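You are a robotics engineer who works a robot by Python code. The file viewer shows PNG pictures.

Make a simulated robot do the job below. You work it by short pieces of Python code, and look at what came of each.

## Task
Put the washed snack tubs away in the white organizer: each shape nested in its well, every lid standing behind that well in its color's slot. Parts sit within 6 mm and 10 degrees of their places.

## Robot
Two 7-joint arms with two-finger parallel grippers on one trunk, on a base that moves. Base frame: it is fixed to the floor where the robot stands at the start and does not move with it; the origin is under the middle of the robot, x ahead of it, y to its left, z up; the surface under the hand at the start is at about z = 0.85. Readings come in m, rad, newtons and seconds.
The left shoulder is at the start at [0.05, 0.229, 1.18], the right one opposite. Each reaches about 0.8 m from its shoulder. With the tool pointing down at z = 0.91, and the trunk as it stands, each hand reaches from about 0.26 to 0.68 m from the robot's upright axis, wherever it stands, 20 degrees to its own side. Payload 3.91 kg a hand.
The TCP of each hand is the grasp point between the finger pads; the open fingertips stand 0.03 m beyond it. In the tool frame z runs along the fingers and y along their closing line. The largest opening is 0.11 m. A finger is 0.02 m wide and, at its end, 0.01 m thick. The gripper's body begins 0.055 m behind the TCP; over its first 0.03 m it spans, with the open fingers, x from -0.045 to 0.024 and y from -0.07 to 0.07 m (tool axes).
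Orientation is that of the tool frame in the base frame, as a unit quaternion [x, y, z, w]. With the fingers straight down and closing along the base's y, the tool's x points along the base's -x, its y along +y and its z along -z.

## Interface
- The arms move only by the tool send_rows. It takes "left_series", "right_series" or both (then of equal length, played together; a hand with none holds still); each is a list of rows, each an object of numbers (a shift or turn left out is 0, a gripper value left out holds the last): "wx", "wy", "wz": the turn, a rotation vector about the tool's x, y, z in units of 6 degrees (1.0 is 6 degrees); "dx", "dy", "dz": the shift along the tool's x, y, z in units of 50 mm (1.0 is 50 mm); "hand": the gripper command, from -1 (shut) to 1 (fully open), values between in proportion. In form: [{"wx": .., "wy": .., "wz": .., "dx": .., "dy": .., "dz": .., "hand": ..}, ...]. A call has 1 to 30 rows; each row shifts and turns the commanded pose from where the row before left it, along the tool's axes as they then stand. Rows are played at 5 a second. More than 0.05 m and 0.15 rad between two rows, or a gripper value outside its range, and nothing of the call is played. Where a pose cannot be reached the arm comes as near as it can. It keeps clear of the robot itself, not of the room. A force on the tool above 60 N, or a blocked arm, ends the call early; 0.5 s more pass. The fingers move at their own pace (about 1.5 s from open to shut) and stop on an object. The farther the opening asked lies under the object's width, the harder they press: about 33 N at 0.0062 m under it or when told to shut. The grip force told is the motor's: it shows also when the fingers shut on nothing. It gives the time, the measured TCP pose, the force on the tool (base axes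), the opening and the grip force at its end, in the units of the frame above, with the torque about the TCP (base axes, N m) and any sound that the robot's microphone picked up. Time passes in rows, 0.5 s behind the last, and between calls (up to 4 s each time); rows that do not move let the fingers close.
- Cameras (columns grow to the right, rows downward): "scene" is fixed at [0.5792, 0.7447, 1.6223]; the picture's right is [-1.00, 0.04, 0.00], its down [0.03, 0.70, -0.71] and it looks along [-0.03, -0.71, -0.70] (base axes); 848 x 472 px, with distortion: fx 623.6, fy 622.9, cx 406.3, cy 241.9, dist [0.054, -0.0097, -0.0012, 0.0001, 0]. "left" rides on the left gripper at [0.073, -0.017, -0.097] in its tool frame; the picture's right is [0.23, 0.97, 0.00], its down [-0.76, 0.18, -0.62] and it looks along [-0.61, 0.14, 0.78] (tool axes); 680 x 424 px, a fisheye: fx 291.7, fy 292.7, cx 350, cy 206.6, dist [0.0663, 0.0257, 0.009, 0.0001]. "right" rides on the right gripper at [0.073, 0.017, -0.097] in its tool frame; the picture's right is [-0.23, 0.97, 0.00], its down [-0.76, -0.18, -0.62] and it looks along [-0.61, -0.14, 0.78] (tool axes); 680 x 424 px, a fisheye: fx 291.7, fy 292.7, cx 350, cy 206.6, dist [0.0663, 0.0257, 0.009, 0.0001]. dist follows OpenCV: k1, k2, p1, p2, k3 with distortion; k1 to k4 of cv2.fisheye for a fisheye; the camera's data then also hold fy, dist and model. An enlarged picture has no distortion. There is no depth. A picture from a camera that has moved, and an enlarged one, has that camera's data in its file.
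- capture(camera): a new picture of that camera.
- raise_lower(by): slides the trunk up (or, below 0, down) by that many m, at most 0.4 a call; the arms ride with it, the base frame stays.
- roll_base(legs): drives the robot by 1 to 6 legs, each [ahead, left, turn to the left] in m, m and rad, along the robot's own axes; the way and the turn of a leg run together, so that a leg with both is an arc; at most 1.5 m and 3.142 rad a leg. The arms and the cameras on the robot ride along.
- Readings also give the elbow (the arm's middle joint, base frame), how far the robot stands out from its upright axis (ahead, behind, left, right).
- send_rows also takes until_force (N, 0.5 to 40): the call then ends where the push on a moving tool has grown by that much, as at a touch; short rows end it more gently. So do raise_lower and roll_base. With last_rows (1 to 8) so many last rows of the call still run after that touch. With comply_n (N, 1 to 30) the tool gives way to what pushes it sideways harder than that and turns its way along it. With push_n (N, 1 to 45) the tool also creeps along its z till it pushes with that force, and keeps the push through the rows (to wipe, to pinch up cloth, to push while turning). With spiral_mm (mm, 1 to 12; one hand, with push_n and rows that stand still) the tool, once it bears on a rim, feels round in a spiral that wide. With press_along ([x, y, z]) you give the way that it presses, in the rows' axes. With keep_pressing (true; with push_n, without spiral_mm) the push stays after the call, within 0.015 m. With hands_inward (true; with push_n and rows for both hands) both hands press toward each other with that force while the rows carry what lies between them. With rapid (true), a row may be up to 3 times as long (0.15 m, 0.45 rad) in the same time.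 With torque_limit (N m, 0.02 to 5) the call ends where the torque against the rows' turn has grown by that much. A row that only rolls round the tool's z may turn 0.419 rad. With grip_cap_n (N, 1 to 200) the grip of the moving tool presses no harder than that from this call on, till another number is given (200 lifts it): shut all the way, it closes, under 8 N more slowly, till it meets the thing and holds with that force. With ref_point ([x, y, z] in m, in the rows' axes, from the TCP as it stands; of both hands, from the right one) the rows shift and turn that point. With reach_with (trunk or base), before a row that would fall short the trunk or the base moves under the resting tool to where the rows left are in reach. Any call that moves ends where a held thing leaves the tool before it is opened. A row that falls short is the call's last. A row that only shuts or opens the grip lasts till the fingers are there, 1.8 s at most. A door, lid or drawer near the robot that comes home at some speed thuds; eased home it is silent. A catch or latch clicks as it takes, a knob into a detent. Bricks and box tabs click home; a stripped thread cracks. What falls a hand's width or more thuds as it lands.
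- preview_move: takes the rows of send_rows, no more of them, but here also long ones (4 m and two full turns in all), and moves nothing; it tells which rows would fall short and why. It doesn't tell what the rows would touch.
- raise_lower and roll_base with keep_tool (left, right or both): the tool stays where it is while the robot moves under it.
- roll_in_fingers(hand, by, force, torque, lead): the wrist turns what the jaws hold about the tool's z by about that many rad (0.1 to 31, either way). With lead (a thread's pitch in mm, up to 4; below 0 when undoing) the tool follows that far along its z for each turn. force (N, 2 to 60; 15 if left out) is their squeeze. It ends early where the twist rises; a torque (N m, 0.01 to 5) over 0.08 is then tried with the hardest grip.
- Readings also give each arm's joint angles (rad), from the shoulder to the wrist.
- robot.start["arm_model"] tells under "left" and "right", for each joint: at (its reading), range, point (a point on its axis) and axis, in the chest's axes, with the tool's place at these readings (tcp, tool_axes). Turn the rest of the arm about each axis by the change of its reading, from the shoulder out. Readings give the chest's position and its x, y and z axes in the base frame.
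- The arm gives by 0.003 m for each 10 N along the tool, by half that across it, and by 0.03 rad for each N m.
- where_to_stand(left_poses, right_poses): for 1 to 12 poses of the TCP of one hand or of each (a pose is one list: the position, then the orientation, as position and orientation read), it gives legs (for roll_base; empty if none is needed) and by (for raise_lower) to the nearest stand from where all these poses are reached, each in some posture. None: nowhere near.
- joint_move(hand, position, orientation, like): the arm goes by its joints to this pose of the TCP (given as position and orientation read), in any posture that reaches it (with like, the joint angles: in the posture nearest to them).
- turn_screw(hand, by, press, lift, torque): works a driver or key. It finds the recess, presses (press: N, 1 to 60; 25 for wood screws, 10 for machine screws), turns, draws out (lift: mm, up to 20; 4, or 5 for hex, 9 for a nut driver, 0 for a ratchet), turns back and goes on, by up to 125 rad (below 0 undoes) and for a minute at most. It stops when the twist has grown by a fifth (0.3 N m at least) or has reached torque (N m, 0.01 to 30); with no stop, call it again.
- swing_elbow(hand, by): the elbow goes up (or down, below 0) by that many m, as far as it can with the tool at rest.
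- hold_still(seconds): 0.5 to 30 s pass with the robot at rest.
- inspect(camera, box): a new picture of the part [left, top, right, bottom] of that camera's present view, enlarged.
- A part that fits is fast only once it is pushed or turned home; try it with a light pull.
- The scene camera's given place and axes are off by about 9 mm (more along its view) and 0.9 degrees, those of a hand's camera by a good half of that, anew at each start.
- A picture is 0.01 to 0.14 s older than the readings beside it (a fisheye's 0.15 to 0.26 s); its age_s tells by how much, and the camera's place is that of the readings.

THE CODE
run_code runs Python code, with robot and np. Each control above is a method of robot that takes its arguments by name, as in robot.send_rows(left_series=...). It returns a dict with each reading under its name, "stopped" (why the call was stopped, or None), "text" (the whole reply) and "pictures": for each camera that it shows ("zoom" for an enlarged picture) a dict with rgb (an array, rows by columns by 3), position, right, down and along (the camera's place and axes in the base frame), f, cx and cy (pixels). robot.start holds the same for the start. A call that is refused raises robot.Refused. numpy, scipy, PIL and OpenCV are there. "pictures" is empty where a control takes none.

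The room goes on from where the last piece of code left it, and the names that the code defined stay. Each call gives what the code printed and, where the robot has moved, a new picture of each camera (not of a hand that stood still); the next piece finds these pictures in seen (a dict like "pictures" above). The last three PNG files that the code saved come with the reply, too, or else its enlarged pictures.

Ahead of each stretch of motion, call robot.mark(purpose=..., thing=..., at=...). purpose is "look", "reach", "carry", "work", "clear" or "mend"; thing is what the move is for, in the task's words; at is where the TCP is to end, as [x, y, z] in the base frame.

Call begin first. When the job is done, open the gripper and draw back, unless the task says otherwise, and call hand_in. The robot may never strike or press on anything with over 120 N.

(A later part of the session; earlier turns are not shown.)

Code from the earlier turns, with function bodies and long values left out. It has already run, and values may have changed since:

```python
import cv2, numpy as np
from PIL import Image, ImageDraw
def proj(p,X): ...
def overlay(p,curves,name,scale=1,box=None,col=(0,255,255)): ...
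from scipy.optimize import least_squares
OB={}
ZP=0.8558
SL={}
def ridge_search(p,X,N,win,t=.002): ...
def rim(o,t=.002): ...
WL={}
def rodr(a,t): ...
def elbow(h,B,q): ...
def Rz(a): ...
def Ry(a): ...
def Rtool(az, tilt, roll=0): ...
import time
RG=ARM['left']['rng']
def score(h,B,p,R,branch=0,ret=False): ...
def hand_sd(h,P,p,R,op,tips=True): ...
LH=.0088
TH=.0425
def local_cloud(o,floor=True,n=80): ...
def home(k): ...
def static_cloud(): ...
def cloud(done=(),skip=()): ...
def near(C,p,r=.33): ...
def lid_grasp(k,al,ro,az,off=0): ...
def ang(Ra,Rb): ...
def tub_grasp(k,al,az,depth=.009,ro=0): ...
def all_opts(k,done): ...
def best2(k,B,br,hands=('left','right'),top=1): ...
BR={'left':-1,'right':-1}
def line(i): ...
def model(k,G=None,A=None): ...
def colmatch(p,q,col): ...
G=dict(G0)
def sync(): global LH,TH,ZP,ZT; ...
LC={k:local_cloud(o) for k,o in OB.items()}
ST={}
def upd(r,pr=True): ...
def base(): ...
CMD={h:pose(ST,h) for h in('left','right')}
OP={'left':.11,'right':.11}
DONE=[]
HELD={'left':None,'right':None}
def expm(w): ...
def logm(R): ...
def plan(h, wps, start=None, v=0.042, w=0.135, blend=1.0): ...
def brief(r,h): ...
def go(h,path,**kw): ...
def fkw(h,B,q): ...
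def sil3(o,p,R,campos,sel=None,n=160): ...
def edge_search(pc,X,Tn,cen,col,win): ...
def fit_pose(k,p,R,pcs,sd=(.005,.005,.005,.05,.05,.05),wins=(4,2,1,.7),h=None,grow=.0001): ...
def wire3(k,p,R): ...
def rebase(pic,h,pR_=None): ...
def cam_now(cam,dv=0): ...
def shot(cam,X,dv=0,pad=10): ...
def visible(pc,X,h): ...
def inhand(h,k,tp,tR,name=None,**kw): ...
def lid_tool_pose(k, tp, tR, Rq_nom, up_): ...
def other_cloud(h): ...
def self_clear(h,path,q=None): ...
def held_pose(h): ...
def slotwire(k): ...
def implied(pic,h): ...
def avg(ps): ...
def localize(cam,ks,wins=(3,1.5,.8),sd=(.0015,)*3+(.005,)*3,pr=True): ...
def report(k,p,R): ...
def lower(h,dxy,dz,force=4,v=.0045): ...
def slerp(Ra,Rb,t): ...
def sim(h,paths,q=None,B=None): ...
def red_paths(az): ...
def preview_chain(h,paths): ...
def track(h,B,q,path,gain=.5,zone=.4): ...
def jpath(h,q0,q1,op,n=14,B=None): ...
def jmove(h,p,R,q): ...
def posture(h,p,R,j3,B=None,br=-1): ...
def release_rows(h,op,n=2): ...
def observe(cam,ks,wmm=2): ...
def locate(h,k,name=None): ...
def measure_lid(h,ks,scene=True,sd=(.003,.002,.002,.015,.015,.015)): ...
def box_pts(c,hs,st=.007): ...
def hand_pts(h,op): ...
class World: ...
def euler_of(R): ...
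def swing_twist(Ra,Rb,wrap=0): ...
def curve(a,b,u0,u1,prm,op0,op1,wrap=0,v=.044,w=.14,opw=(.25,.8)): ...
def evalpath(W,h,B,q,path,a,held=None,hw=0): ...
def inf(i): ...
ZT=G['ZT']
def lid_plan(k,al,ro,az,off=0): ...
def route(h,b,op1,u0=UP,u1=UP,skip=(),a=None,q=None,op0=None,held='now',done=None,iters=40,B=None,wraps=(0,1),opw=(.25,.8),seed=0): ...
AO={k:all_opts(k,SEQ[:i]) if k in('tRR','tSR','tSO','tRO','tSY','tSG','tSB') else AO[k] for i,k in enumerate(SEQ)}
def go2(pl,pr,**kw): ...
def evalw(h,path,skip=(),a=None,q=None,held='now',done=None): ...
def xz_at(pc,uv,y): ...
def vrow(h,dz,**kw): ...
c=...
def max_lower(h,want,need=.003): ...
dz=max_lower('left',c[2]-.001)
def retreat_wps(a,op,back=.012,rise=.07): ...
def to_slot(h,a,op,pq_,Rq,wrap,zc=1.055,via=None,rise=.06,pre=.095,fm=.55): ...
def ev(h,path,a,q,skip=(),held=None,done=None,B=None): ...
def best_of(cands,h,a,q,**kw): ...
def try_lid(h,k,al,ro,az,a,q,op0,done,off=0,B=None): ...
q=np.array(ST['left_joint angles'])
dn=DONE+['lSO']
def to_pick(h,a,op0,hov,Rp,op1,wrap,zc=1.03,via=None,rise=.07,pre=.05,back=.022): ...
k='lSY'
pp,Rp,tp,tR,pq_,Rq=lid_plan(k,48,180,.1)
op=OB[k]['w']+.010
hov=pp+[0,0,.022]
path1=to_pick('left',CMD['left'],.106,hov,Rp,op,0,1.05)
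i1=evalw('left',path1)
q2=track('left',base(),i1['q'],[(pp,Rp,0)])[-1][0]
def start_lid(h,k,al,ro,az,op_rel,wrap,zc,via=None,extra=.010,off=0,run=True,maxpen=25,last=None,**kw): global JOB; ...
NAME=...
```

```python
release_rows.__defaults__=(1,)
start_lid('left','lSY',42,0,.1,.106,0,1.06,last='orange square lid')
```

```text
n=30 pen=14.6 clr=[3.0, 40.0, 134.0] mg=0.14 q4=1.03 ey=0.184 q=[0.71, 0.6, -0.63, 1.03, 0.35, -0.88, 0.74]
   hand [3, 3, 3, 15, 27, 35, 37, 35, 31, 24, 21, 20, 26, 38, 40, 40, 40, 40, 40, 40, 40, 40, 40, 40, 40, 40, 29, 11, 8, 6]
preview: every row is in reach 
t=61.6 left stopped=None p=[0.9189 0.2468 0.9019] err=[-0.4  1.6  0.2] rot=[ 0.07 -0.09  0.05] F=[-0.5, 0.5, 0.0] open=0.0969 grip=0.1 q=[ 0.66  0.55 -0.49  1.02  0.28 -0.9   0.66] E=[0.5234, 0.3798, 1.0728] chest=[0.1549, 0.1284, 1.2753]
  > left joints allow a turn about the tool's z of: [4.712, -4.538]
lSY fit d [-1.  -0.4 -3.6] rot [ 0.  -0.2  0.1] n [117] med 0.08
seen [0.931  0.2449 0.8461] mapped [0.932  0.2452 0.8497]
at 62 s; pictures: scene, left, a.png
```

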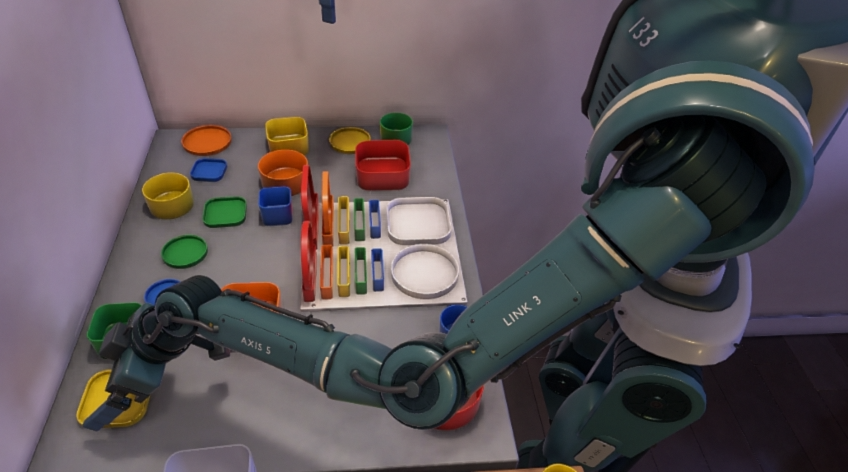

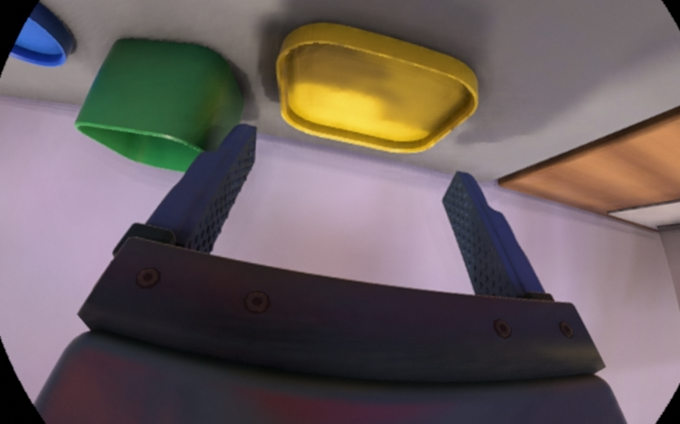

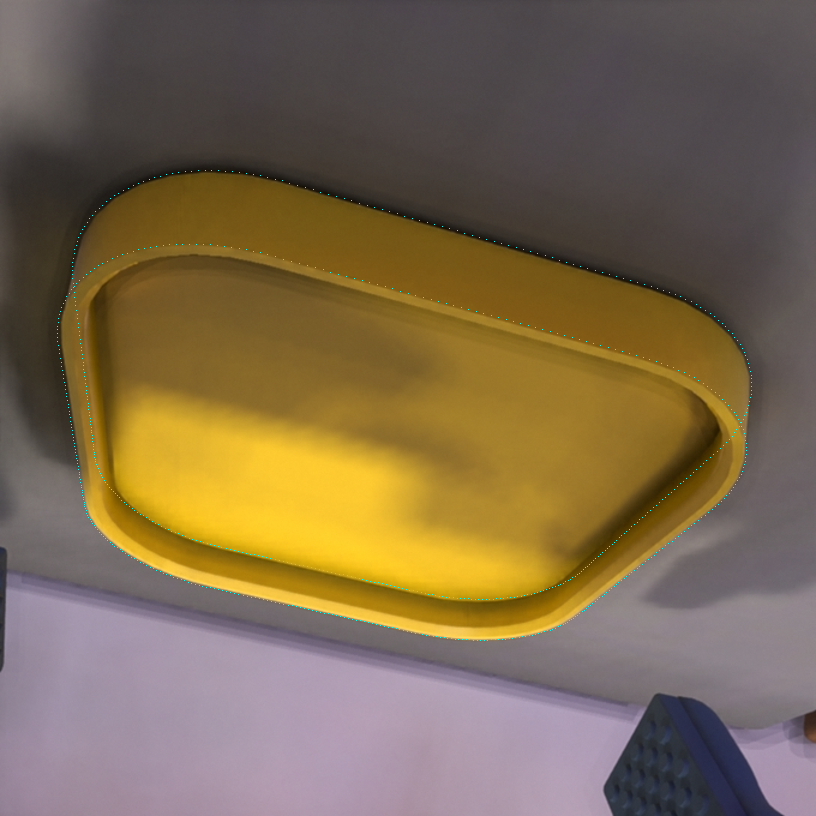

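```python
def grip_lid(corr_xy=None):
    J=JOB;h,k,Rp=J['h'],J['k'],J['Rp'];d=(J['seen'][0]-home(k)[0])[:2]*.7 if corr_xy is None else np.array(corr_xy);pp=J['pp']+np.r_[d,0]
    p=CMD[h][0];n=5;path=[(np.r_[pp[:2],p[2]+(pp[2]-p[2])*t],Rp,OP[h]) for t in(.22,.47,.72,.92,1)];r=go(h,path,until_force=4)
    if r['stopped']: return False
    g=OB[k]['w']-.015;r=go(h,[(pp,Rp,g)]*2)
    p0,R0_=home(k);tp=Rp.T@(p0+np.r_[d,0]-pp);tp[1]=0;tR=Rp.T@Rz(J['az'])
    tpm,tRm=inhand(h,k,tp,tR,'a.png',wins=(3,2,1,.7),sd=(.003,.003,.003,.01,.01,.01));wd=Rp@(tpm-tp);print('world diff',(wd*1000).round(1))
    tp=tp+Rp.T@(wd*[.7,.7,.4]);tp[1]=0;HELD[h]=(k,tp,tR,OB[k]['w']);return abs(r[h+'_opening']-OB[k]['w'])<.004 and r[h+'_gripper_force']>20
def carry_lid(opts,ks,maxpen=12,run=True,**kw):
    J=JOB;h,k=J['h'],J['k'];_,tp,tR,_=HELD[h];pq_,Rq=lid_tool_pose(k,tp,tR,Rtool(.7,90-J['al'],J['ro']+180),.036)
    path,i=best_of([(o,to_slot(h,CMD[h],OP[h],pq_,Rq,*o,**kw)) for o in opts],h,CMD[h],np.array(ST[h+'_joint angles']),held=HELD[h],done=DONE);print(inf(i))
    if run and i['pen']<maxpen and preview_chain(h,[path,[(pq_-[0,0,.03],Rq,0)]]):
        robot.mark(purpose='carry',thing=NAME[k],at=[float(a) for a in pq_-[0,0,.036]]);r=go(h,path+([path[-1]] if len(path)!=30 else []))
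        if not r['stopped']: return measure_lid(h,ks,scene=False)
    return None,None
if grip_lid(): c,n=carry_lid([(0,1.07),(0,1.06,(.76,.12)),(0,1.07,(.74,.05))],['sSY','sSG','sSB','sRO','sRY','sRG','sRB'])
```

```text
t=62.9 left stopped=None p=[0.9195 0.2452 0.8802] err=[0.8 0.2 0.5] rot=[ 0.   -0.09 -0.1 ] F=[0.9, -0.3, -0.6] open=0.0969 grip=0.1 q=[ 0.66  0.52 -0.49  0.96  0.26 -0.84  0.67] E=[0.5217, 0.3707, 1.0676] chest=[0.155, 0.1283, 1.2753]
  > left joints allow a turn about the tool's z of: [4.712, -4.538]
t=63.6 left stopped=None p=[0.9196 0.2452 0.8803] err=[0.9 0.2 0.6] rot=[ 0.   -0.09 -0.1 ] F=[1.0, -0.6, 0.8] open=0.0848 grip=32.6 q=[ 0.66  0.52 -0.49  0.96  0.26 -0.84  0.67] E=[0.5217, 0.3707, 1.0676] chest=[0.1549, 0.1283, 1.2753]
  > left joints allow a turn about the tool's z of: [4.712, -4.538]
lSY fit d [-0.3  0.1  0.3] rot [ 0.  -0.2 -0.1] n [84] med 0.03
in tool frame [10.7  0.1 30.3] axis [-0.667 -0.    -0.745] xaxis [-0.745 -0.002  0.667]
world diff [-0.3  0.1  0.3]
n=30 pen=1.5 clr=[7.0, 4.0, 120.0] mg=0.15 q4=0.97 ey=0.18 q=[1.23, 0.01, -1.84, 1.46, 0.5, -1.66, -1.07] opt=(0, 1.07, (0.74, 0.05))
preview: every row is in reach 
t=70.1 left stopped=None p=[ 0.6013 -0.0884  0.9468] err=[ 1.  -0.  -0.1] rot=[-0.06  0.1   0.27] F=[0.2, 0.5, 0.3] open=0.0848 grip=33.2 q=[ 1.13  0.03 -1.72  1.46  0.38 -1.71 -1.17] E=[0.5455, 0.186, 1.1397] chest=[0.1549, 0.1283, 1.2748]
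  > left joints allow a turn about the tool's z of: [2.269, -3.665]
localize left [ 3.5 -2.4  0.2] [0.91 0.29 0.38] [72, 63, 46, 140, 84, 49, 35] med 0.14
by grasp: lSY centre off [ 0.8 -2.6 36. ] bottom x off 0.1 yaw 0.3 lean 1.0 spin 0.1
lSY fit d [ 0.5  0.  -4.3] rot [0.9 1.7 0. ] n [81] med 0.06
lSY centre off [ 1.3 -2.7 31.7] bottom x off -0.7 yaw 0.3 lean 2.7 spin 1.0
at 70 s; pictures: scene, left, a.png
```

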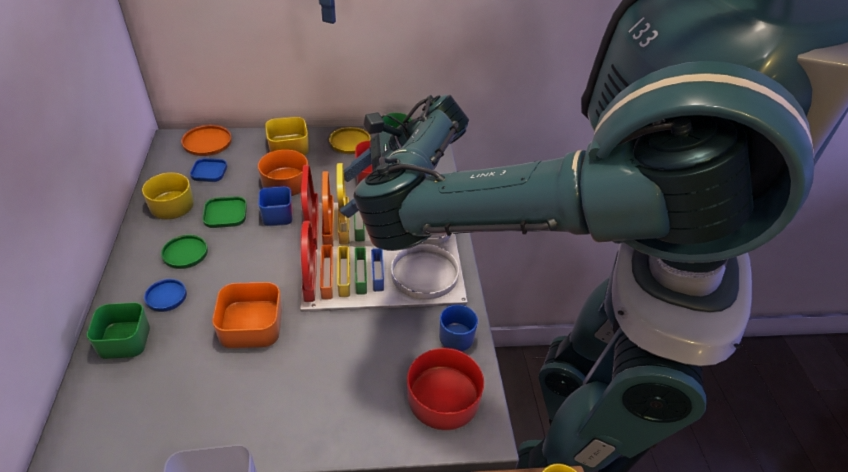

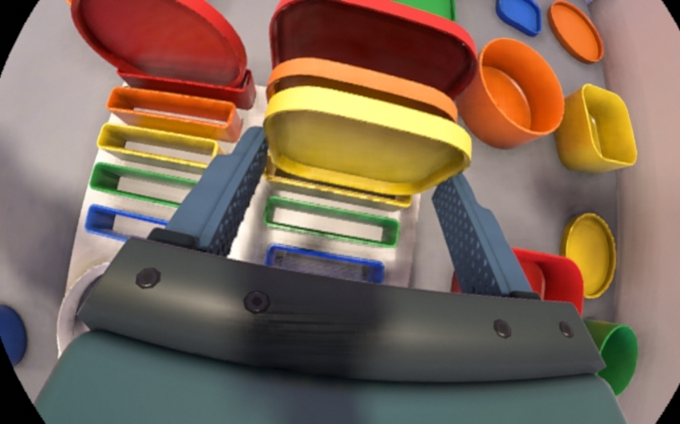

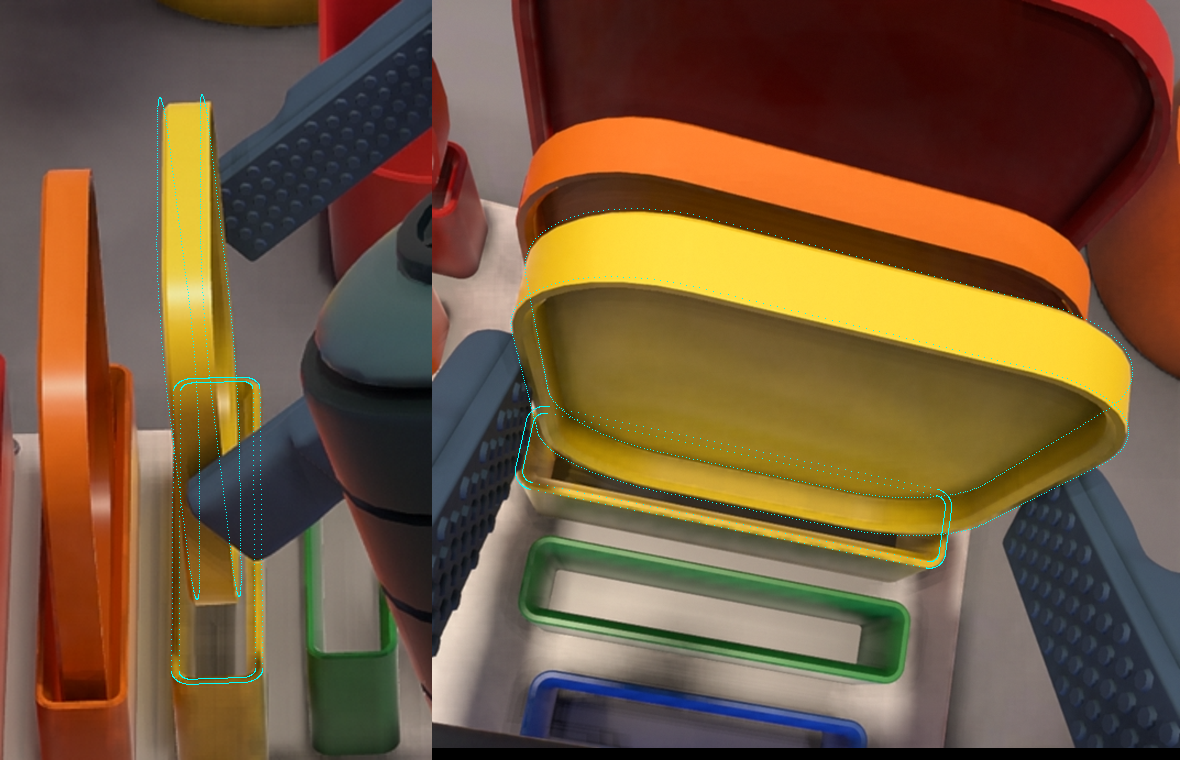

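```python
def expect_view(h,extra=(),name='a.png',dv=0):
    k=HELD[h][0];pl,Rl=held_pose(h);X=np.vstack(wire3(k,pl,Rl)+slotwire(k));zl=shot(h,X,dv,pad=25);zs=shot('scene',X);ex=sum([slotwire(e) for e in extra],[])
    im=Image.new('RGB',(1400,950));im.paste(overlay(zs,wire3(k,pl,Rl)+slotwire(k),None,2,box=(310,0,535,475)),(0,0));im.paste(overlay(zl,wire3(k,pl,Rl)+slotwire(k)+ex,None,1.39),(450,0));im.save(name)
expect_view('left',['lSG','lSB'])
```

```text
at 70 s; pictures: a.png
```

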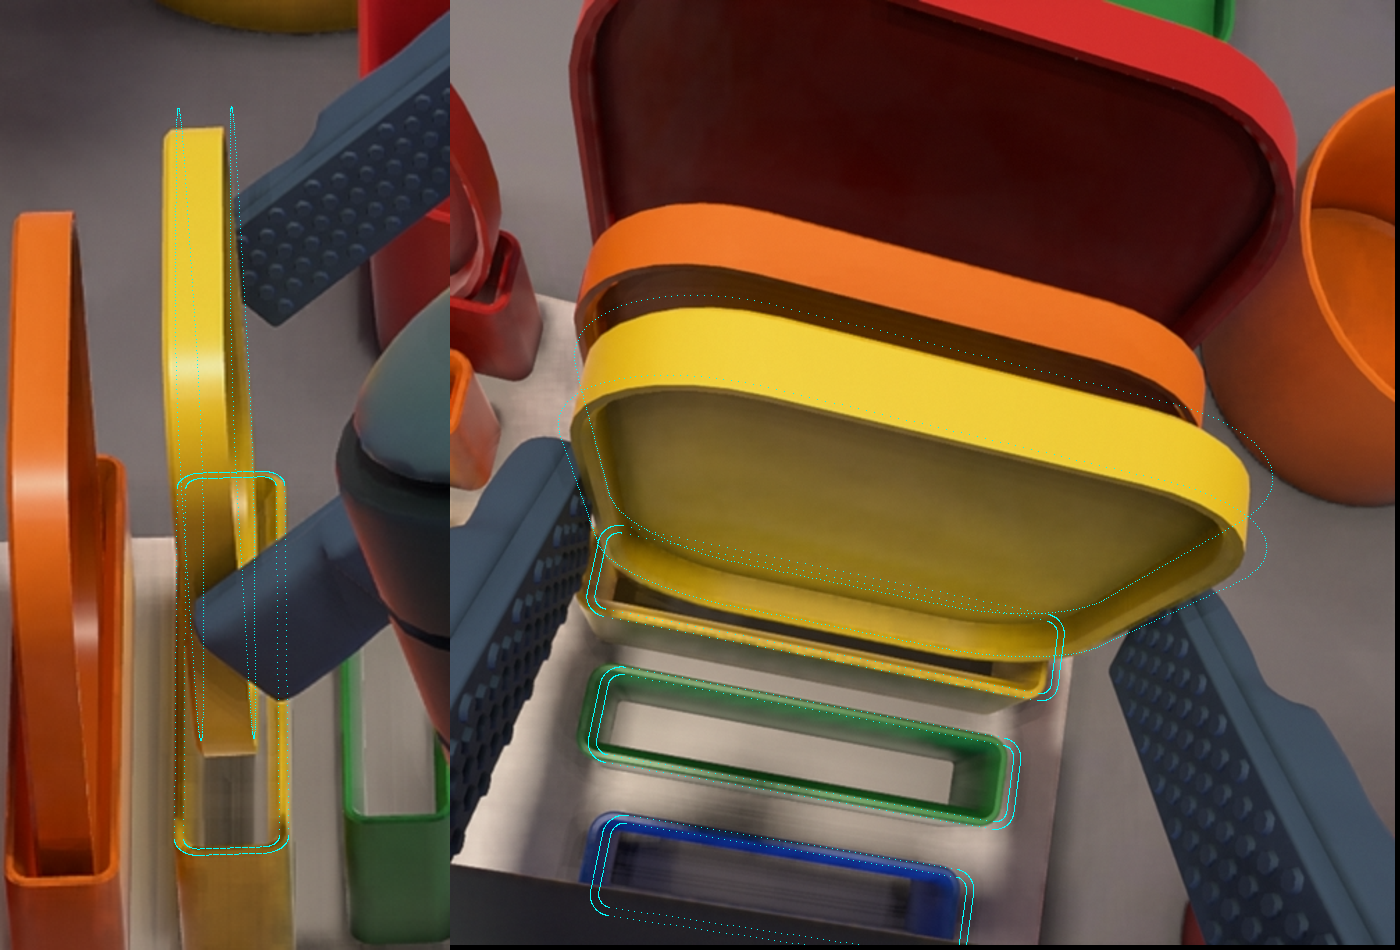

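```python
r=upd(robot.hold_still(seconds=.5),False);brief(r,'left')
b=robot.capture(camera='left')['pictures']['left'];ip=implied(b,'left');print('implied',((ip[0]-CMD['left'][0])*1000).round(1),np.degrees(logm(ip[1]@CMD['left'][1].T)).round(2),b['age_s'])
c,n=measure_lid('left',['sSY','sSG','sSB','sRO','sRY','sRG','sRB'],scene=True,sd=(.003,.002,.005,.015,.03,.015))
```

```text
t=70.6 left stopped=None p=[ 0.6013 -0.0883  0.9468] err=[ 1.   0.1 -0.1] rot=[-0.06  0.1   0.27] F=[-0.5, -0.7, -0.4] open=0.0848 grip=32.9 q=[ 1.13  0.03 -1.72  1.46  0.38 -1.71 -1.17] E=[0.5455, 0.186, 1.1397] chest=[0.155, 0.1283, 1.2748]
implied [-0.1 -0.7  0.3] [-0.06  0.16  0.19] 0.244
localize left [ 1.6 -0.4  0.8] [ 0.24 -0.02  0.34] [75, 58, 44, 159, 118, 53, 28] med 0.13
by grasp: lSY centre off [ 0.3 -1.6 35.3] bottom x off 0.1 yaw 0.3 lean 0.3 spin -0.1
lSY fit d [ 0.6  0.1 -4.3] rot [ 0.9  1.8 -0.4] n [76, 96] med 0.15
lSY centre off [ 0.9 -1.5 31. ] bottom x off -0.6 yaw -0.1 lean 2.1 spin 0.8
at 71 s; pictures: scene, a.png
```

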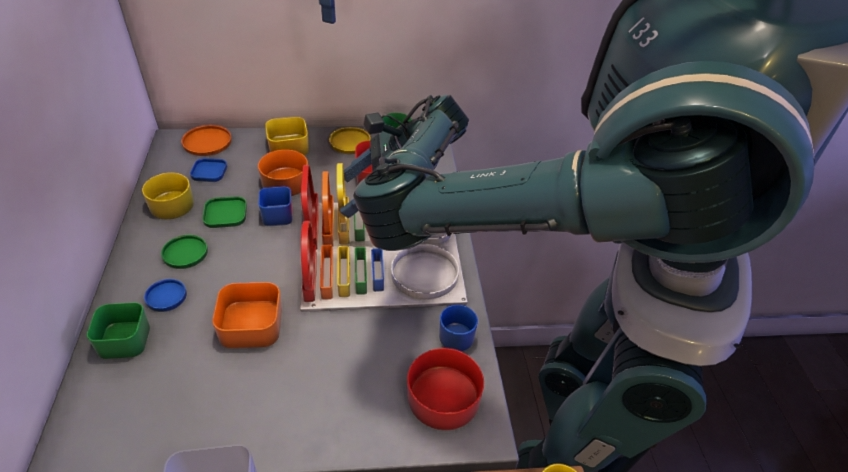

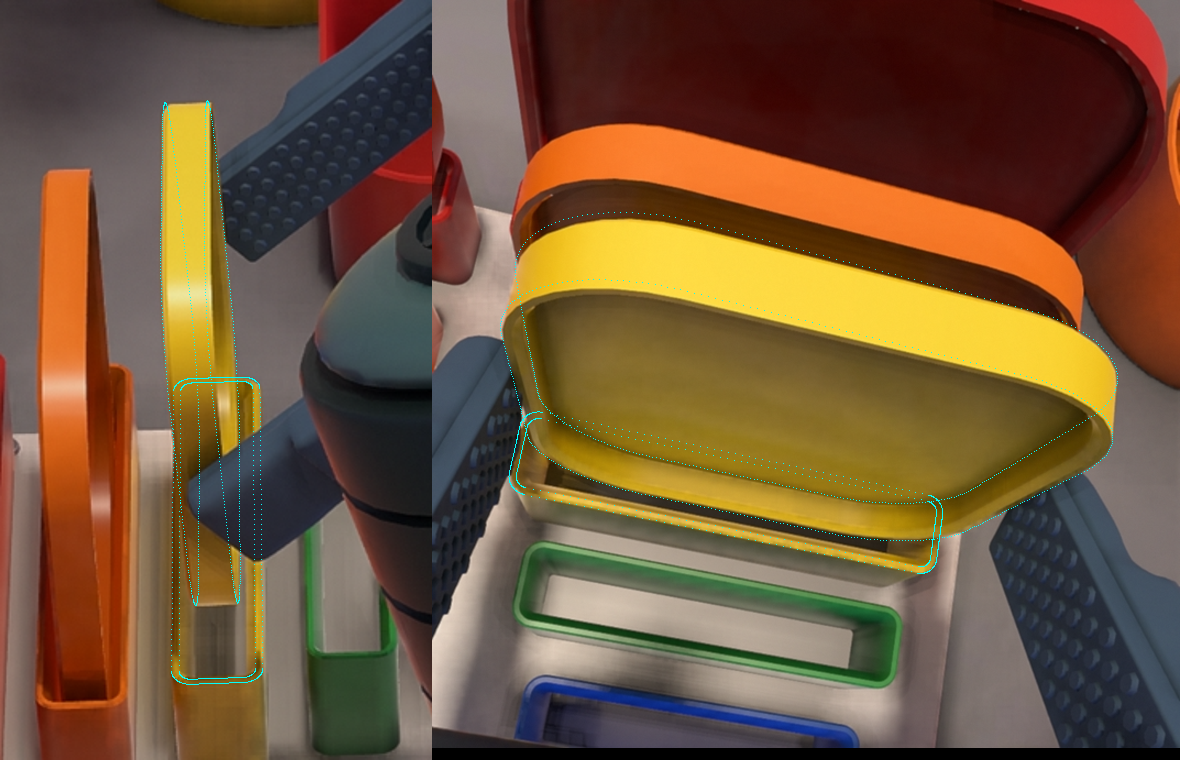

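```python
def put_lid(c,n):
    h=JOB['h'];k=JOB['k'];dz=max_lower(h,c[2]-.001);xb=c[0]+n[2]*OB[k]['w']/2*.6;print('lower',round(dz,4),'of',round(c[2],4));r=lower(h,[-xb,-c[1]],dz);return r
r=put_lid(c,n)
q=np.array(ST['left_joint angles']);dn=DONE+['lSY']
for al,ro,az in((40,0,-30),(35,0,-45),(45,0,-30),(45,180,-35)): out=try_lid('left','lRG',al,ro,az,CMD['left'],q,.094,dn)
```

```text
lower 0.03 of 0.031
t=72.5 left stopped=None p=[ 0.5993 -0.0882  0.9176] err=[-1.  -1.4  0.7] rot=[-0.06  0.1   0.27] F=[0.0, -0.1, -0.3] open=0.0848 grip=32.9 q=[ 1.09  0.02 -1.75  1.4   0.34 -1.66 -1.15] E=[0.5406, 0.1878, 1.1252] chest=[0.1549, 0.1283, 1.2748]
  > left joints allow a turn about the tool's z of: [2.269, -3.665]
lRG (40, 0, -30) pick clr 2 
   n=27 pen=10.1 clr=[2.0, 40.0, 110.0] mg=0.19 q4=0.43 ey=0.188 q=[1.03, 0.05, -0.73, 0.43, 0.49, -0.67, 0.24] opt=(0, 1.06) 
   n=27 pen=6.8 clr=[6.0, 4.0, 184.0] mg=0.05 q4=0.27 ey=0.186 q=[1.26, 0.29, -2.01, 1.95, 0.42, -1.81, -0.84] opt=(0, 1.07)
lRG (35, 0, -45) pick clr 3 
   n=25 pen=80.7 clr=[2.0, 40.0, 110.0] mg=0.2 q4=0.25 ey=0.189 q=[1.12, 0.08, -1.01, 0.32, 1.08, -0.7, -0.24] opt=(0, 1.06) 
   n=26 pen=12151.3 clr=[6.0, 4.0, 195.0] mg=0.0 q4=0.03 ey=0.075 q=[0.71, -0.4, -1.5, 0.03, -0.4, -1.1, -1.01] opt=(0, 1.04)
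lRG (45, 0, -30) pick clr 2 
   n=27 pen=10.0 clr=[2.0, 40.0, 111.0] mg=0.19 q4=0.58 ey=0.188 q=[0.94, 0.1, -0.74, 0.58, 0.4, -0.63, 0.34] opt=(0, 1.06) 
   n=27 pen=2.0 clr=[6.0, 4.0, 187.0] mg=0.09 q4=0.49 ey=0.214 q=[1.26, 0.34, -1.95, 1.96, 0.48, -1.76, -0.9] opt=(0, 1.07)
lRG (45, 180, -35) pick clr 3 
   n=15 pen=8.8 clr=[3.0, 40.0, 139.0] mg=0.23 q4=0.58 ey=0.188 q=[1.19, 0.21, -1.67, 0.58, 1.12, -0.41, -2.63] opt=(0, 1.02) 
   n=33 pen=8.5 clr=[6.0, 4.0, 199.0] mg=0.0 q4=0.48 ey=0.226 q=[0.14, 0.09, -0.79, 1.96, -0.58, -1.69, 1.08] opt=(1, 1.04)
at 72 s; pictures: scene, left
```

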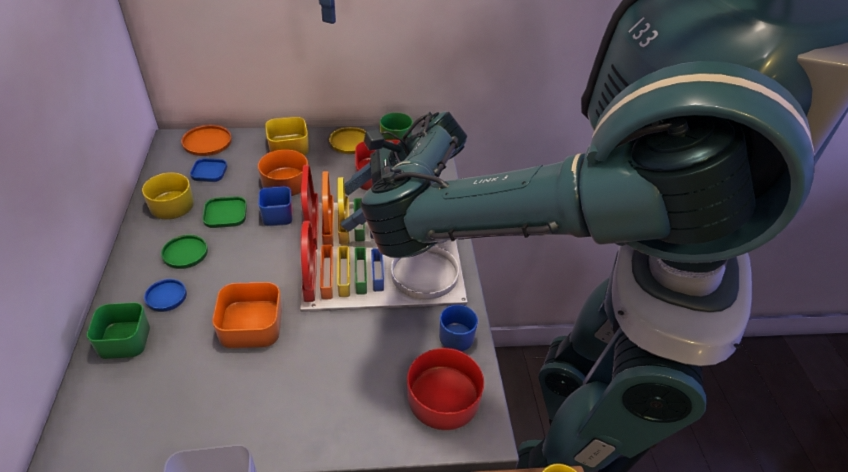

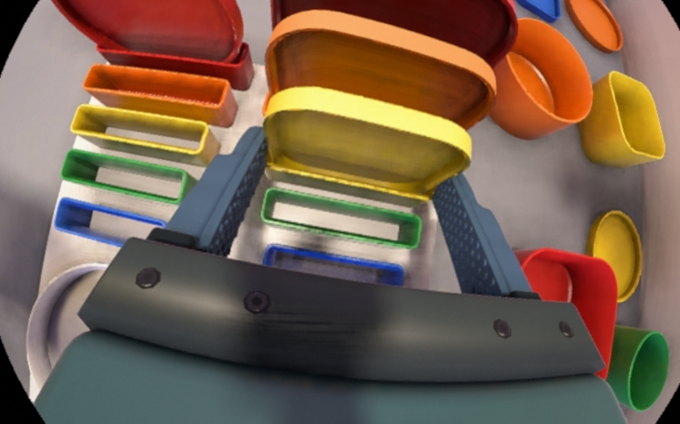

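```python
def scan_pick(h,k,done,als,azs,ro=0,B=None,br=-1,extra=.010):
    B=B or base();C=cloud(done,[k]);Cn=C[np.abs(C[:,2]-ZT)>1e-4]
    for al in als:
        s=[]
        for az in azs:
            pp,Rp=lid_grasp(k,al,ro,az);m,q_,E=score(h,B,pp,Rp,br,True);op=min(.11,OB[k]['w']+extra);c=hand_sd(h,near(C,pp),pp,Rp,op,False);c.update({a:b for a,b in hand_sd(h,near(Cn,pp),pp,Rp,op).items() if a[:3]=='tip'});kk=min(c,key=c.get)
            s.append(f"{az:4.0f}: m{m:5.2f} {kk:5s}{c[kk]*1000:3.0f}")
        print(k,al,' |'.join(s))
scan_pick('left','lRB',dn,(40,45,50),(-45,-30,-15,-5,5,15))
scan_pick('left','lRG',dn,(40,45,50),(-60,-45,-30,-20,-10,0))
scan_pick('left','lRG',dn+['lRB'],(40,45,50),(-60,-45,-30,-20,-10,0))
scan_pick('left','lRB',dn+['lRG'],(40,45,50),(-45,-30,-15,-5,5,15))
scan_pick('left','lRB',dn+['tSO'],(40,45,50),(-45,-30,-15,-5,5,15))
```

```text
lRB 40  -45: m 0.26 fin1  -4 | -30: m 0.38 fin1   1 | -15: m 0.38 cam   -6 |  -5: m 0.32 tip-1  3 |   5: m 0.17 tip1   3 |  15: m-1.00 tip-1  2
lRB 45  -45: m 0.34 cam   -5 | -30: m 0.46 fin1   1 | -15: m 0.46 cam  -16 |  -5: m 0.40 cam    0 |   5: m 0.26 tip1   3 |  15: m-0.05 tip-1  2
lRB 50  -45: m 0.39 cam   -7 | -30: m 0.51 fin1   1 | -15: m 0.51 cam  -16 |  -5: m 0.45 cam   -0 |   5: m 0.31 tip1   3 |  15: m 0.02 tip-1  2
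lRG 40  -60: m-1.00 cam   -5 | -45: m-1.00 tip1   3 | -30: m-1.00 tip1   2 | -20: m-1.00 tip-1  3 | -10: m-1.00 tip1   2 |   0: m-1.00 tip1   3
lRG 45  -60: m-1.00 cam  -18 | -45: m-0.11 cam    0 | -30: m 0.07 tip1   2 | -20: m-0.00 tip-1  3 | -10: m-1.00 tip1   2 |   0: m-1.00 tip1   3
lRG 50  -60: m-1.00 cam  -19 | -45: m 0.07 cam   -2 | -30: m 0.19 tip1   2 | -20: m 0.13 tip-1  3 | -10: m-0.12 tip1   2 |   0: m-1.00 tip1   3
lRG 40  -60: m-1.00 cam   -5 | -45: m-1.00 tip1   3 | -30: m-1.00 tip1   2 | -20: m-1.00 tip-1  3 | -10: m-1.00 tip1   2 |   0: m-1.00 tip1   3
lRG 45  -60: m-1.00 cam  -18 | -45: m-0.11 cam    0 | -30: m 0.07 tip1   2 | -20: m-0.00 tip-1  3 | -10: m-1.00 tip1   2 |   0: m-1.00 tip1   3
lRG 50  -60: m-1.00 cam  -19 | -45: m 0.07 cam   -2 | -30: m 0.19 tip1   2 | -20: m 0.13 tip-1  3 | -10: m-0.12 tip1   2 |   0: m-1.00 tip1   3
lRB 40  -45: m 0.26 fin1  -4 | -30: m 0.38 fin1   1 | -15: m 0.38 cam   -6 |  -5: m 0.32 tip-1  3 |   5: m 0.17 tip1   3 |  15: m-1.00 tip-1  2
lRB 45  -45: m 0.34 cam   -5 | -30: m 0.46 fin1   1 | -15: m 0.46 cam  -16 |  -5: m 0.40 cam    0 |   5: m 0.26 tip1   3 |  15: m-0.05 tip-1  2
lRB 50  -45: m 0.39 cam   -7 | -30: m 0.51 fin1   1 | -15: m 0.51 cam  -16 |  -5: m 0.45 cam   -0 |   5: m 0.31 tip1   3 |  15: m 0.02 tip-1  2
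lRB 40  -45: m 0.26 fin1  -4 | -30: m 0.38 fin1   1 | -15: m 0.38 tip1   2 |  -5: m 0.32 tip-1  3 |   5: m 0.17 tip1   3 |  15: m-1.00 tip-1  2
lRB 45  -45: m 0.34 fin1  -4 | -30: m 0.46 fin1   1 | -15: m 0.46 tip1   2 |  -5: m 0.40 tip-1  3 |   5: m 0.26 tip1   3 |  15: m-0.05 tip-1  2
lRB 50  -45: m 0.39 fin1  -4 | -30: m 0.51 fin1   1 | -15: m 0.51 tip1   2 |  -5: m 0.45 tip-1  3 |   5: m 0.31 tip1   3 |  15: m 0.02 tip-1  2
at 72 s; pictures: none, as the robot has not moved
```

```python
G['ZT']=.8497;sync();STAT=static_cloud();LC={k:local_cloud(o) for k,o in OB.items()}
SEQ2=['tRR','tSR','tSO','lRB','tRO','tSY','tSG','tSB','tRY','tRG','tRB','lRG','lRO','lRY','lSG','lSB']
t0=time.time()
for i,k in enumerate(SEQ2): AO[k]=[x for x in all_opts(k,dn+SEQ2[:i]) if not(k[0]=='l' and x['tag'][0]>45 and x['tag'][1]==0)]
print(time.time()-t0)
def best3(k,B):
    return max([best2(k,B,{'left':-1,'right':-1})[0],best2(k,B,{'left':-1,'right':1},('right',))[0]],key=lambda x:x[0])
res={}
for bx in(.14,.18,.22):
    for by in(-.02,.03,.08,.13):
        for hd in(30,20,10,0,-10,-20):
            for tz in(1.12,1.19,1.27):
                B=[bx,by,np.radians(hd),tz];res[(bx,by,hd,tz)]=[best2(k,B,BR)[0] for k in SEQ2]
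print(time.time()-t0)
SK=list(res);A=np.array([[min(x[1],x[2]) for x in res[s]] for s in SK])
print(' '*24,' '.join(SEQ2))
for i in np.argsort(-A[:,4:].clip(0,.3).sum(1))[:12]: line(i)
for j,k in enumerate(SEQ2):
    i=np.argsort(-A[:,j])[:3];print(k,[(SK[a],float(round(A[a,j],2)),res[SK[a]][j][3]['h'][0],res[SK[a]][j][3]['tag']) for a in i])
```

```text
75.82925248146057
185.54643940925598
                         tRR tSR tSO lRB tRO tSY tSG tSB tRY tRG tRB lRG lRO lRY lSG lSB
(0.14, 0.08, 30, 1.27)   45r 34r 35r  9r 51r 35r  0l 34r 43r 51r 51r 22r 33r 30r 15r  6r
(0.18, 0.08, 20, 1.27)   41l 27r 31r  2r 43r 30r  0l 29r 52r 43r 50l 23r 36r 31r 14r  5r
(0.14, 0.03, 30, 1.27)   45l 18r 27r 27r 43r 27r  0l 25r 47r 48r 50r 33r 42r 38r  6r  8r
(0.14, 0.13, 30, 1.27)   46r 35r 44r 10r 45r 43r  0r 43r 34r 45r 44r 19r 26r 24r 17r  8r
(0.18, -0.02, 20, 1.27)  50l  9r 39l 29r 29r 30r  0l 30r 51r 28r 45l 41r 44r 30r  0r  0r
(0.18, 0.03, 20, 1.27)   45l 20r 30r 16r 39r 30r  0l 26r 53r 30r 45l 36r 46r 38r  0r  0r
(0.18, -0.02, 30, 1.27)  54l 23r 30r 22r 31r 29r  0l 24r 44r 31r 53l 33r 44r 35r  0r  0r
(0.18, 0.13, 20, 1.27)   46r 38r 38r  0r 44r 38r  0r 37r 47r 47r 47r  9r 28r 23r 14r  5r
(0.18, 0.13, 30, 1.27)   34r 31r 31r  0r 34r 30r 30r 30r 34r 33r 33r  0r 23r 14r 11r  1r
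(0.14, -0.02, 30, 1.19)  48l  8r 25r 22r 36r 25r  0l 24r 51r 36r 46l 28r 37r 33r  0r  0r
(0.14, 0.03, 20, 1.27)   51l 18r 33r 36r 44r 33r  0l 32r  5r 40r 45l 44r 43r 37r  0l 13r
(0.18, 0.08, 30, 1.27)   45r 28r 27r  0r 44r 27r 27r 26r 44r 43r 43r  1r 24r 20r  9r  0r
tRR [((0.18, -0.02, 20, 1.12), 0.61, 'l', (20, 0, -135, -135)), ((0.14, 0.03, 0, 1.27), 0.61, 'l', (20, 0, -135, -135)), ((0.18, 0.03, 10, 1.27), 0.61, 'l', (20, 0, -135, -135))]
tSR [((0.22, 0.03, -20, 1.12), 0.54, 'l', (30, 0, -90, 180)), ((0.22, 0.03, -20, 1.19), 0.54, 'l', (30, 0, -90, 180)), ((0.22, -0.02, -20, 1.12), 0.52, 'l', (30, 0, -90, 180))]
tSO [((0.14, 0.03, -20, 1.27), 0.68, 'l', (0, 0, 0, 0)), ((0.14, 0.03, -20, 1.19), 0.65, 'l', (0, 0, 0, 0)), ((0.18, 0.03, -20, 1.27), 0.65, 'l', (0, 0, 0, 0))]
lRB [((0.14, 0.13, -20, 1.19), 0.44, 'l', (50, 180, -15, 0)), ((0.14, 0.13, -20, 1.12), 0.42, 'l', (50, 180, -15, 0)), ((0.18, 0.13, -20, 1.19), 0.41, 'l', (50, 180, 15, 0))]
tRO [((0.14, 0.08, 10, 1.19), 0.55, 'r', (20, 0, -90, -135)), ((0.14, 0.13, 10, 1.27), 0.55, 'r', (20, 0, -90, -135)), ((0.14, 0.08, 20, 1.27), 0.55, 'r', (20, 0, -90, -135))]
tSY [((0.18, 0.08, -20, 1.27), 0.54, 'r', (30, 0, 10, 180)), ((0.14, 0.08, -10, 1.27), 0.54, 'r', (30, 0, 10, 180)), ((0.14, 0.03, -10, 1.27), 0.52, 'r', (30, 0, 10, 180))]
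tSG [((0.22, -0.02, -10, 1.19), 0.67, 'l', (30, 0, 2, 180)), ((0.18, -0.02, -20, 1.19), 0.66, 'l', (30, 0, 2, 180)), ((0.22, 0.03, -20, 1.19), 0.62, 'l', (20, 0, 2, 180))]
tSB [((0.18, 0.13, -20, 1.19), 0.54, 'r', (20, 0, 5, 180)), ((0.14, 0.13, -10, 1.19), 0.52, 'r', (20, 0, 5, 180)), ((0.18, 0.13, -20, 1.12), 0.52, 'r', (20, 0, 5, 180))]
tRY [((0.22, 0.08, 10, 1.27), 0.55, 'r', (30, 0, 0, -135)), ((0.22, 0.03, 10, 1.27), 0.54, 'r', (30, 0, 0, -135)), ((0.18, -0.02, 20, 1.19), 0.54, 'r', (30, 0, 0, -135))]
tRG [((0.14, 0.08, 30, 1.27), 0.51, 'r', (30, 0, -135, -135)), ((0.14, 0.03, 30, 1.27), 0.48, 'r', (20, 0, -135, -135)), ((0.18, 0.13, 20, 1.27), 0.47, 'r', (30, 0, -135, -135))]
tRB [((0.14, 0.08, 0, 1.12), 0.56, 'r', (20, 0, 135, 135)), ((0.14, 0.13, 10, 1.27), 0.55, 'r', (20, 0, -135, -135)), ((0.14, 0.08, 20, 1.27), 0.54, 'r', (20, 0, -135, -135))]
lRG [((0.14, -0.02, 20, 1.27), 0.49, 'r', (50, 180, 30, 0)), ((0.14, 0.03, 0, 1.12), 0.48, 'r', (50, 180, 15, 0)), ((0.18, -0.02, 10, 1.19), 0.46, 'r', (50, 180, 30, 0))]
lRO [((0.22, 0.03, 10, 1.27), 0.49, 'r', (50, 180, -45, 0)), ((0.22, -0.02, 10, 1.27), 0.48, 'r', (50, 180, -45, 0)), ((0.22, 0.03, 0, 1.27), 0.48, 'r', (50, 180, -30, 0))]
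lRY [((0.14, 0.13, -20, 1.19), 0.57, 'r', (40, 0, -90, 0)), ((0.14, 0.08, -10, 1.27), 0.53, 'r', (40, 0, -105, 0)), ((0.14, 0.13, -10, 1.27), 0.52, 'r', (40, 0, -105, 0))]
lSG [((0.18, 0.03, -20, 1.12), 0.46, 'l', (50, 180, -86, 0)), ((0.22, 0.03, -20, 1.12), 0.4, 'l', (50, 180, -86, 0)), ((0.18, -0.02, -20, 1.19), 0.39, 'l', (50, 180, -86, 0))]
lSB [((0.18, -0.02, -10, 1.19), 0.32, 'r', (50, 180, -7, 0)), ((0.14, -0.02, 0, 1.19), 0.3, 'r', (50, 180, -7, 0)), ((0.14, -0.02, 10, 1.27), 0.29, 'r', (50, 180, -7, 0))]
at 72 s; pictures: none, as the robot has not moved
```

```python
FLOOR=.0025
def goal(k):
    if k[0]=='l':
        s=SL[k[1:]];R=Rz(.7)@Ry(-90);return np.array([s['x'],s['y'],ZP+OB[k]['w']/2])-R[:,2]*LH/2,R
    w=WL[k[1]];return np.array([w['x'],w['y'],ZP+FLOOR*'ROYGB'.index(k[2])]),Rz(.7)
def tub_plan(k,al,az,ro,paz,depth=None):
    depth=depth or (.018 if k[2]=='R' else .008);pp,Rp=tub_grasp(k,al,az,depth,ro);p0,R0_=home(k);tp,tR=Rp.T@(p0-pp),Rp.T@R0_
    Rq=Rtool(paz+.7,al,ro);up_=.022 if k[2]=='R' else TH-FLOOR+.008;pq_=goal(k)[0]+[0,0,up_]-Rq@tp;return pp,Rp,tp,tR,pq_,Rq,up_
def to_well(h,a,op,pq_,Rq,wrap,zc,via=None,rise=.045,pre=.03,fm=.5):
    f=swing_twist(a[1],Rq,wrap);p1_=a[0]+[0,0,rise];p2_=pq_+[0,0,pre];pm=(p1_+p2_)/2 if via is None else np.r_[via,0];pm[2]=zc
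    pa=p1_+(pm-p1_)*.35;pa[2]=p1_[2]+(zc-p1_[2])*.85;pb=p2_+(pm-p2_)*.35;pb[2]=p2_[2]+(zc-p2_[2])*.85
    if abs(ang(a[1],Rq))>20 and euler_of(a[1])[1]>1:
        yaw=logm(Rq@a[1].T)[2];yaw-=2*np.pi*np.sign(yaw)*wrap;f=lambda s:rodr([0,0,1],yaw*s)@a[1]
    sv=OP[h];OP[h]=op
    path=plan(h,[(p1_,a[1],.8),(pa,f(fm*.35)),(pm,f(fm)),(pb,f(1-(1-fm)*.35)),(p2_,Rq),(pq_,Rq,.6)],start=a);OP[h]=sv;return path
def to_tub(h,a,op0,hov,Rp,op1,wrap,zc,via=None,rise=.06,back=0.,pre=.035): return to_pick(h,a,op0,hov,Rp,op1,wrap,zc,via,rise,pre,back)
def direct(h,a,op0,hov,Rp,op1,wrap=0,pre=.05):
    sv=OP[h];OP[h]=op0;f=swing_twist(a[1],Rp,wrap);path=plan(h,[((a[0]+hov+[0,0,pre])/2,f(.5),1,(op0+op1)/2),(hov+[0,0,pre],Rp,1,op1),(hov,Rp,.7,op1)],start=a);OP[h]=sv;return path
def try_tub(h,k,al,az,ro,paz,a,q,op0,done,B=None,back=0,free=False,zs=(1.0,1.04),zs2=(.98,1.02,1.07),vias=(None,),pr=True):
    B=B or base();pp,Rp,tp,tR,pq_,Rq,up_=tub_plan(k,al,az,ro,paz);op=min(.11,OB[k]['w']+.012);hov=pp+[0,0,.02+(.01 if k[2]=='R' else 0)]
    ws=lambda Ra,Rb:(0,1) if ang(Ra,Rb)>125 else (0,)
    c=[((w_,),direct(h,a,op0,hov,Rp,op,w_)) for w_ in ws(a[1],Rp)] if free else [((w_,zc),to_tub(h,a,op0,hov,Rp,op,w_,zc,back=back)) for w_ in ws(a[1],Rp) for zc in zs]
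    p1_,i1=best_of(c,h,a,q,done=done,B=B);q2=track(h,B,i1['q'],[(pp,Rp,0)])[-1][0]
    p2_,i2=best_of([((w_,zc,v),to_well(h,(pp,Rp),0,pq_,Rq,w_,zc,v)) for w_ in ws(Rp,Rq) for zc in zs2 for v in vias],h,(pp,Rp),q2,held=(k,tp,tR,OB[k]['w']),done=done,B=B)
    W=World(h,[k],done);pe=pq_-[0,0,up_-.008];q3=track(h,B,i2['q'],[(pe,Rq,0)])[-1][0]
    if pr: print(k,h,(al,round(az),ro,paz),'clr pick/place',round(W.clr(pp,Rp,op,elbow(h,B,q2))[0]*1000),round(W.clr(pe,Rq,op,elbow(h,B,q3))[0]*1000),'\n  ',inf(i1),'\n  ',inf(i2))
    return (pe,Rq),q3,i1,i2
for o in((30,135,0,135),(20,180,0,180),(25,150,0,150),(25,-135,180,-135),(25,180,180,180)): try_tub('left','tRR',*o,CMD['left'],q,.094,dn,back=.022)
qr=np.array(ST['right_joint angles'])
for o in((0,-90,0,-90),(20,-90,0,-90),(0,0,0,0)): try_tub('right','tSR',o[0],o[1]+.3,*o[2:],CMD['right'],qr,.11,dn,free=True)
```

```text
tRR left (30, 135, 0, 135) clr pick/place 17 19 
   n=17 pen=10.6 clr=[3.0, 40.0, 155.0] mg=0.15 q4=1.42 ey=0.188 q=[1.22, 1.01, -1.8, 2.11, 1.5, -1.59, -2.36] opt=(0, 1.0) 
   n=11 pen=0.1 clr=[20.0, 4.0, 151.0] mg=0.34 q4=1.49 ey=0.251 q=[1.28, 0.27, -1.76, 1.49, 1.72, -1.62, -2.25] opt=(0, 0.98, None)
tRR left (20, 180, 0, 180) clr pick/place 12 20 
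   n=16 pen=8.6 clr=[3.0, 40.0, 160.0] mg=0.13 q4=1.41 ey=0.188 q=[0.93, 1.29, -1.48, 2.24, 1.45, -1.33, -1.79] opt=(0, 1.04) 
   n=11 pen=0.1 clr=[15.0, 4.0, 215.0] mg=0.25 q4=1.78 ey=0.335 q=[1.06, 0.51, -1.47, 1.78, 1.45, -1.47, -1.47] opt=(0, 0.98, None)
tRR left (25, 150, 0, 150) clr pick/place 10 20 
   n=16 pen=10.1 clr=[3.0, 40.0, 158.0] mg=0.17 q4=1.42 ey=0.188 q=[1.1, 1.13, -1.65, 2.17, 1.47, -1.52, -2.19] opt=(0, 1.0) 
   n=11 pen=0.1 clr=[14.0, 4.0, 176.0] mg=0.33 q4=1.61 ey=0.289 q=[1.18, 0.38, -1.61, 1.61, 1.6, -1.58, -1.98] opt=(0, 0.98, None)
tRR left (25, -135, 180, -135) clr pick/place 40 20 
   n=36 pen=17.0 clr=[2.0, 40.0, 168.0] mg=0.08 q4=1.42 ey=0.189 q=[0.06, 1.43, -0.66, 2.26, 1.51, -1.06, 1.86] opt=(1, 1.0) 
   n=11 pen=0.0 clr=[34.0, 4.0, 257.0] mg=0.2 q4=1.95 ey=0.384 q=[0.55, 0.55, -0.92, 1.95, 1.12, -1.53, 2.27] opt=(0, 0.98, None)
tRR left (25, 180, 180, 180) clr pick/place 12 20 
   n=30 pen=16.6 clr=[2.0, 40.0, 166.0] mg=0.08 q4=1.42 ey=0.189 q=[0.64, 1.24, -1.15, 2.17, 1.5, -1.46, 1.27] opt=(0, 1.0) 
   n=11 pen=0.1 clr=[15.0, 4.0, 213.0] mg=0.32 q4=1.72 ey=0.336 q=[0.91, 0.48, -1.27, 1.72, 1.43, -1.61, 1.59] opt=(0, 0.98, None)
tSR right (0, -90, 0, -90) clr pick/place 33 7 
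   n=13 pen=22.6 clr=[12.0, 40.0, 34.0] mg=0.24 q4=1.07 ey=-0.355 q=[1.34, 0.57, -1.7, 1.4, -1.72, 1.29, -1.14] opt=(0,) 
   n=9 pen=1554.9 clr=[21.0, 4.0, -38.0] mg=0.62 q4=1.36 ey=-0.351 q=[1.32, 0.43, -1.76, 1.77, -1.86, 1.34, -0.61] opt=(0, 0.98, None)
tSR right (20, -90, 0, -90) clr pick/place 40 7 
   n=13 pen=443.7 clr=[12.0, 40.0, -1.0] mg=0.24 q4=1.08 ey=-0.342 q=[1.4, 0.45, -1.83, 1.47, -1.99, 1.44, -0.88] opt=(0,) 
   n=9 pen=2159.2 clr=[21.0, 4.0, -45.0] mg=0.37 q4=1.42 ey=-0.328 q=[1.35, 0.24, -1.85, 1.73, -1.99, 1.6, -0.44] opt=(0, 0.98, None)
tSR right (0, 0, 0, 0) clr pick/place 20 20 
   n=10 pen=170.2 clr=[12.0, 40.0, 27.0] mg=0.24 q4=1.08 ey=-0.354 q=[1.34, 0.57, -1.69, 1.4, -1.73, 1.3, -2.71] opt=(0,) 
   n=9 pen=1604.2 clr=[23.0, 4.0, -38.0] mg=0.28 q4=1.36 ey=-0.351 q=[1.32, 0.43, -1.76, 1.77, -1.86, 1.34, -2.18] opt=(0, 0.98, None)
at 72 s; pictures: none, as the robot has not moved
```

```python
def start_tub(h,k,al,az,ro,paz,op_rel,path_fn,run=True,maxpen=20,last=None,other=None,extra=.012):
    global JOB
    pp,Rp,tp,tR,pq_,Rq,up_=tub_plan(k,al,az,ro,paz);op=min(.11,OB[k]['w']+extra);hov=pp+[0,0,.02+(.01 if k[2]=='R' else 0)];JOB=dict(h=h,k=k,al=al,ro=ro,az=az,paz=paz,pp=pp,Rp=Rp,op=op,Rq=Rq,up=up_)
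    path=(release_rows(h,op_rel) if op_rel!=OP[h] else [])+path_fn(CMD[h],op_rel,hov,Rp,op);i=evalw(h,path)
    if len(path)<30: path=path+[path[-1]]
    if run and i['pen']<maxpen and preview_chain(h,[path]):
        if last: robot.mark(purpose='clear',thing=last,at=[float(x) for x in path[4][0]])
        robot.mark(purpose='reach',thing=NAME[k],at=[float(x) for x in pp])
        r=go(h,path) if other is None else (go2(path,other) if h=='left' else go2(other,path))
        if not r['stopped']: see_tub(h,k)
def see_rim(h,k,o=None,name='a.png',dv=0,wm=3):
    o=dict(o or model(k));X,_=rim(o);z=shot(h,X,dv)
    if k[-1]=='B': z['lum']=z['rgb'][...,1].astype(np.float32)
    keys_=['x','y','h']+([] if o['round'] else ['yaw']);x0=np.array([o[a] for a in keys_]);sd=np.array([.004,.004,.0015,.04])[:len(keys_)];x=x0.copy()
    for w_ in(wm,1.5,.8):
        X,N=rim(dict(o,**dict(zip(keys_,x))),.0018);ppm=z['f']/np.linalg.norm(X-z['position'],axis=1)/1000;q,n,ok=ridge_search(z,X,N,max(2,w_*np.median(ppm)),.0016);ok&=colmatch(z,q,o['col'])
        if h!='scene': ok&=visible(z,X,h)
        f=lambda x:np.r_[(((proj(z,rim(dict(o,**dict(zip(keys_,x))),.0018)[0])-q)*n).sum(1)/ppm)[ok]*.5,(x-x0)/sd*.3]
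        s=least_squares(f,x,x_scale=sd,loss='cauchy',f_scale=.2);x=s.x
    o.update(zip(keys_,x));print(k,h,'rim d',((x-x0)[:3]*1000).round(1),'' if o['round'] else f"yaw {np.degrees(o['yaw']):.1f}",'n',int(ok.sum()),'med',(np.median(np.abs(s.fun))*2).round(2))
    if name: overlay(z,[rim(o,.0018)[0]],name,1.2)
    return o
def see_tub(h,k):
    o=see_rim(h,k);JOB['seen']=o
HELD['left']=None;DONE.append('lSY')
start_tub('left','tRR',30,135,0,135,.094,lambda a,o0,hov,Rp,o1:to_tub('left',a,o0,hov,Rp,o1,0,1.0,back=.022),last='yellow square lid')
```

```text
n=18 pen=10.6 clr=[3.0, 40.0, 155.0] mg=0.15 q4=1.4 ey=0.187 q=[1.23, 1.01, -1.81, 2.11, 1.5, -1.59, -2.36]
   hand [2, 2, 3, 17, 27, 35, 40, 40, 40, 40, 40, 40, 40, 40, 40, 36, 19, 12]
preview: every row is in reach 
t=76.7 left stopped=None p=[0.4873 0.2611 0.9362] err=[-0.4 -0.2 -0.4] rot=[-0.1   0.01  0.12] F=[-0.1, -0.2, -0.5] open=0.1088 grip=0.1 q=[ 1.24  1.01 -1.83  2.12  1.51 -1.58 -2.35] E=[0.5549, 0.4734, 1.2129] chest=[0.155, 0.1282, 1.2756]
  > left joints allow a turn about the tool's z of: [0.524, -5.236]
tRR left rim d [-2.3  2.  -2. ]  n 136 med 0.16
at 77 s; pictures: scene, left, a.png
```

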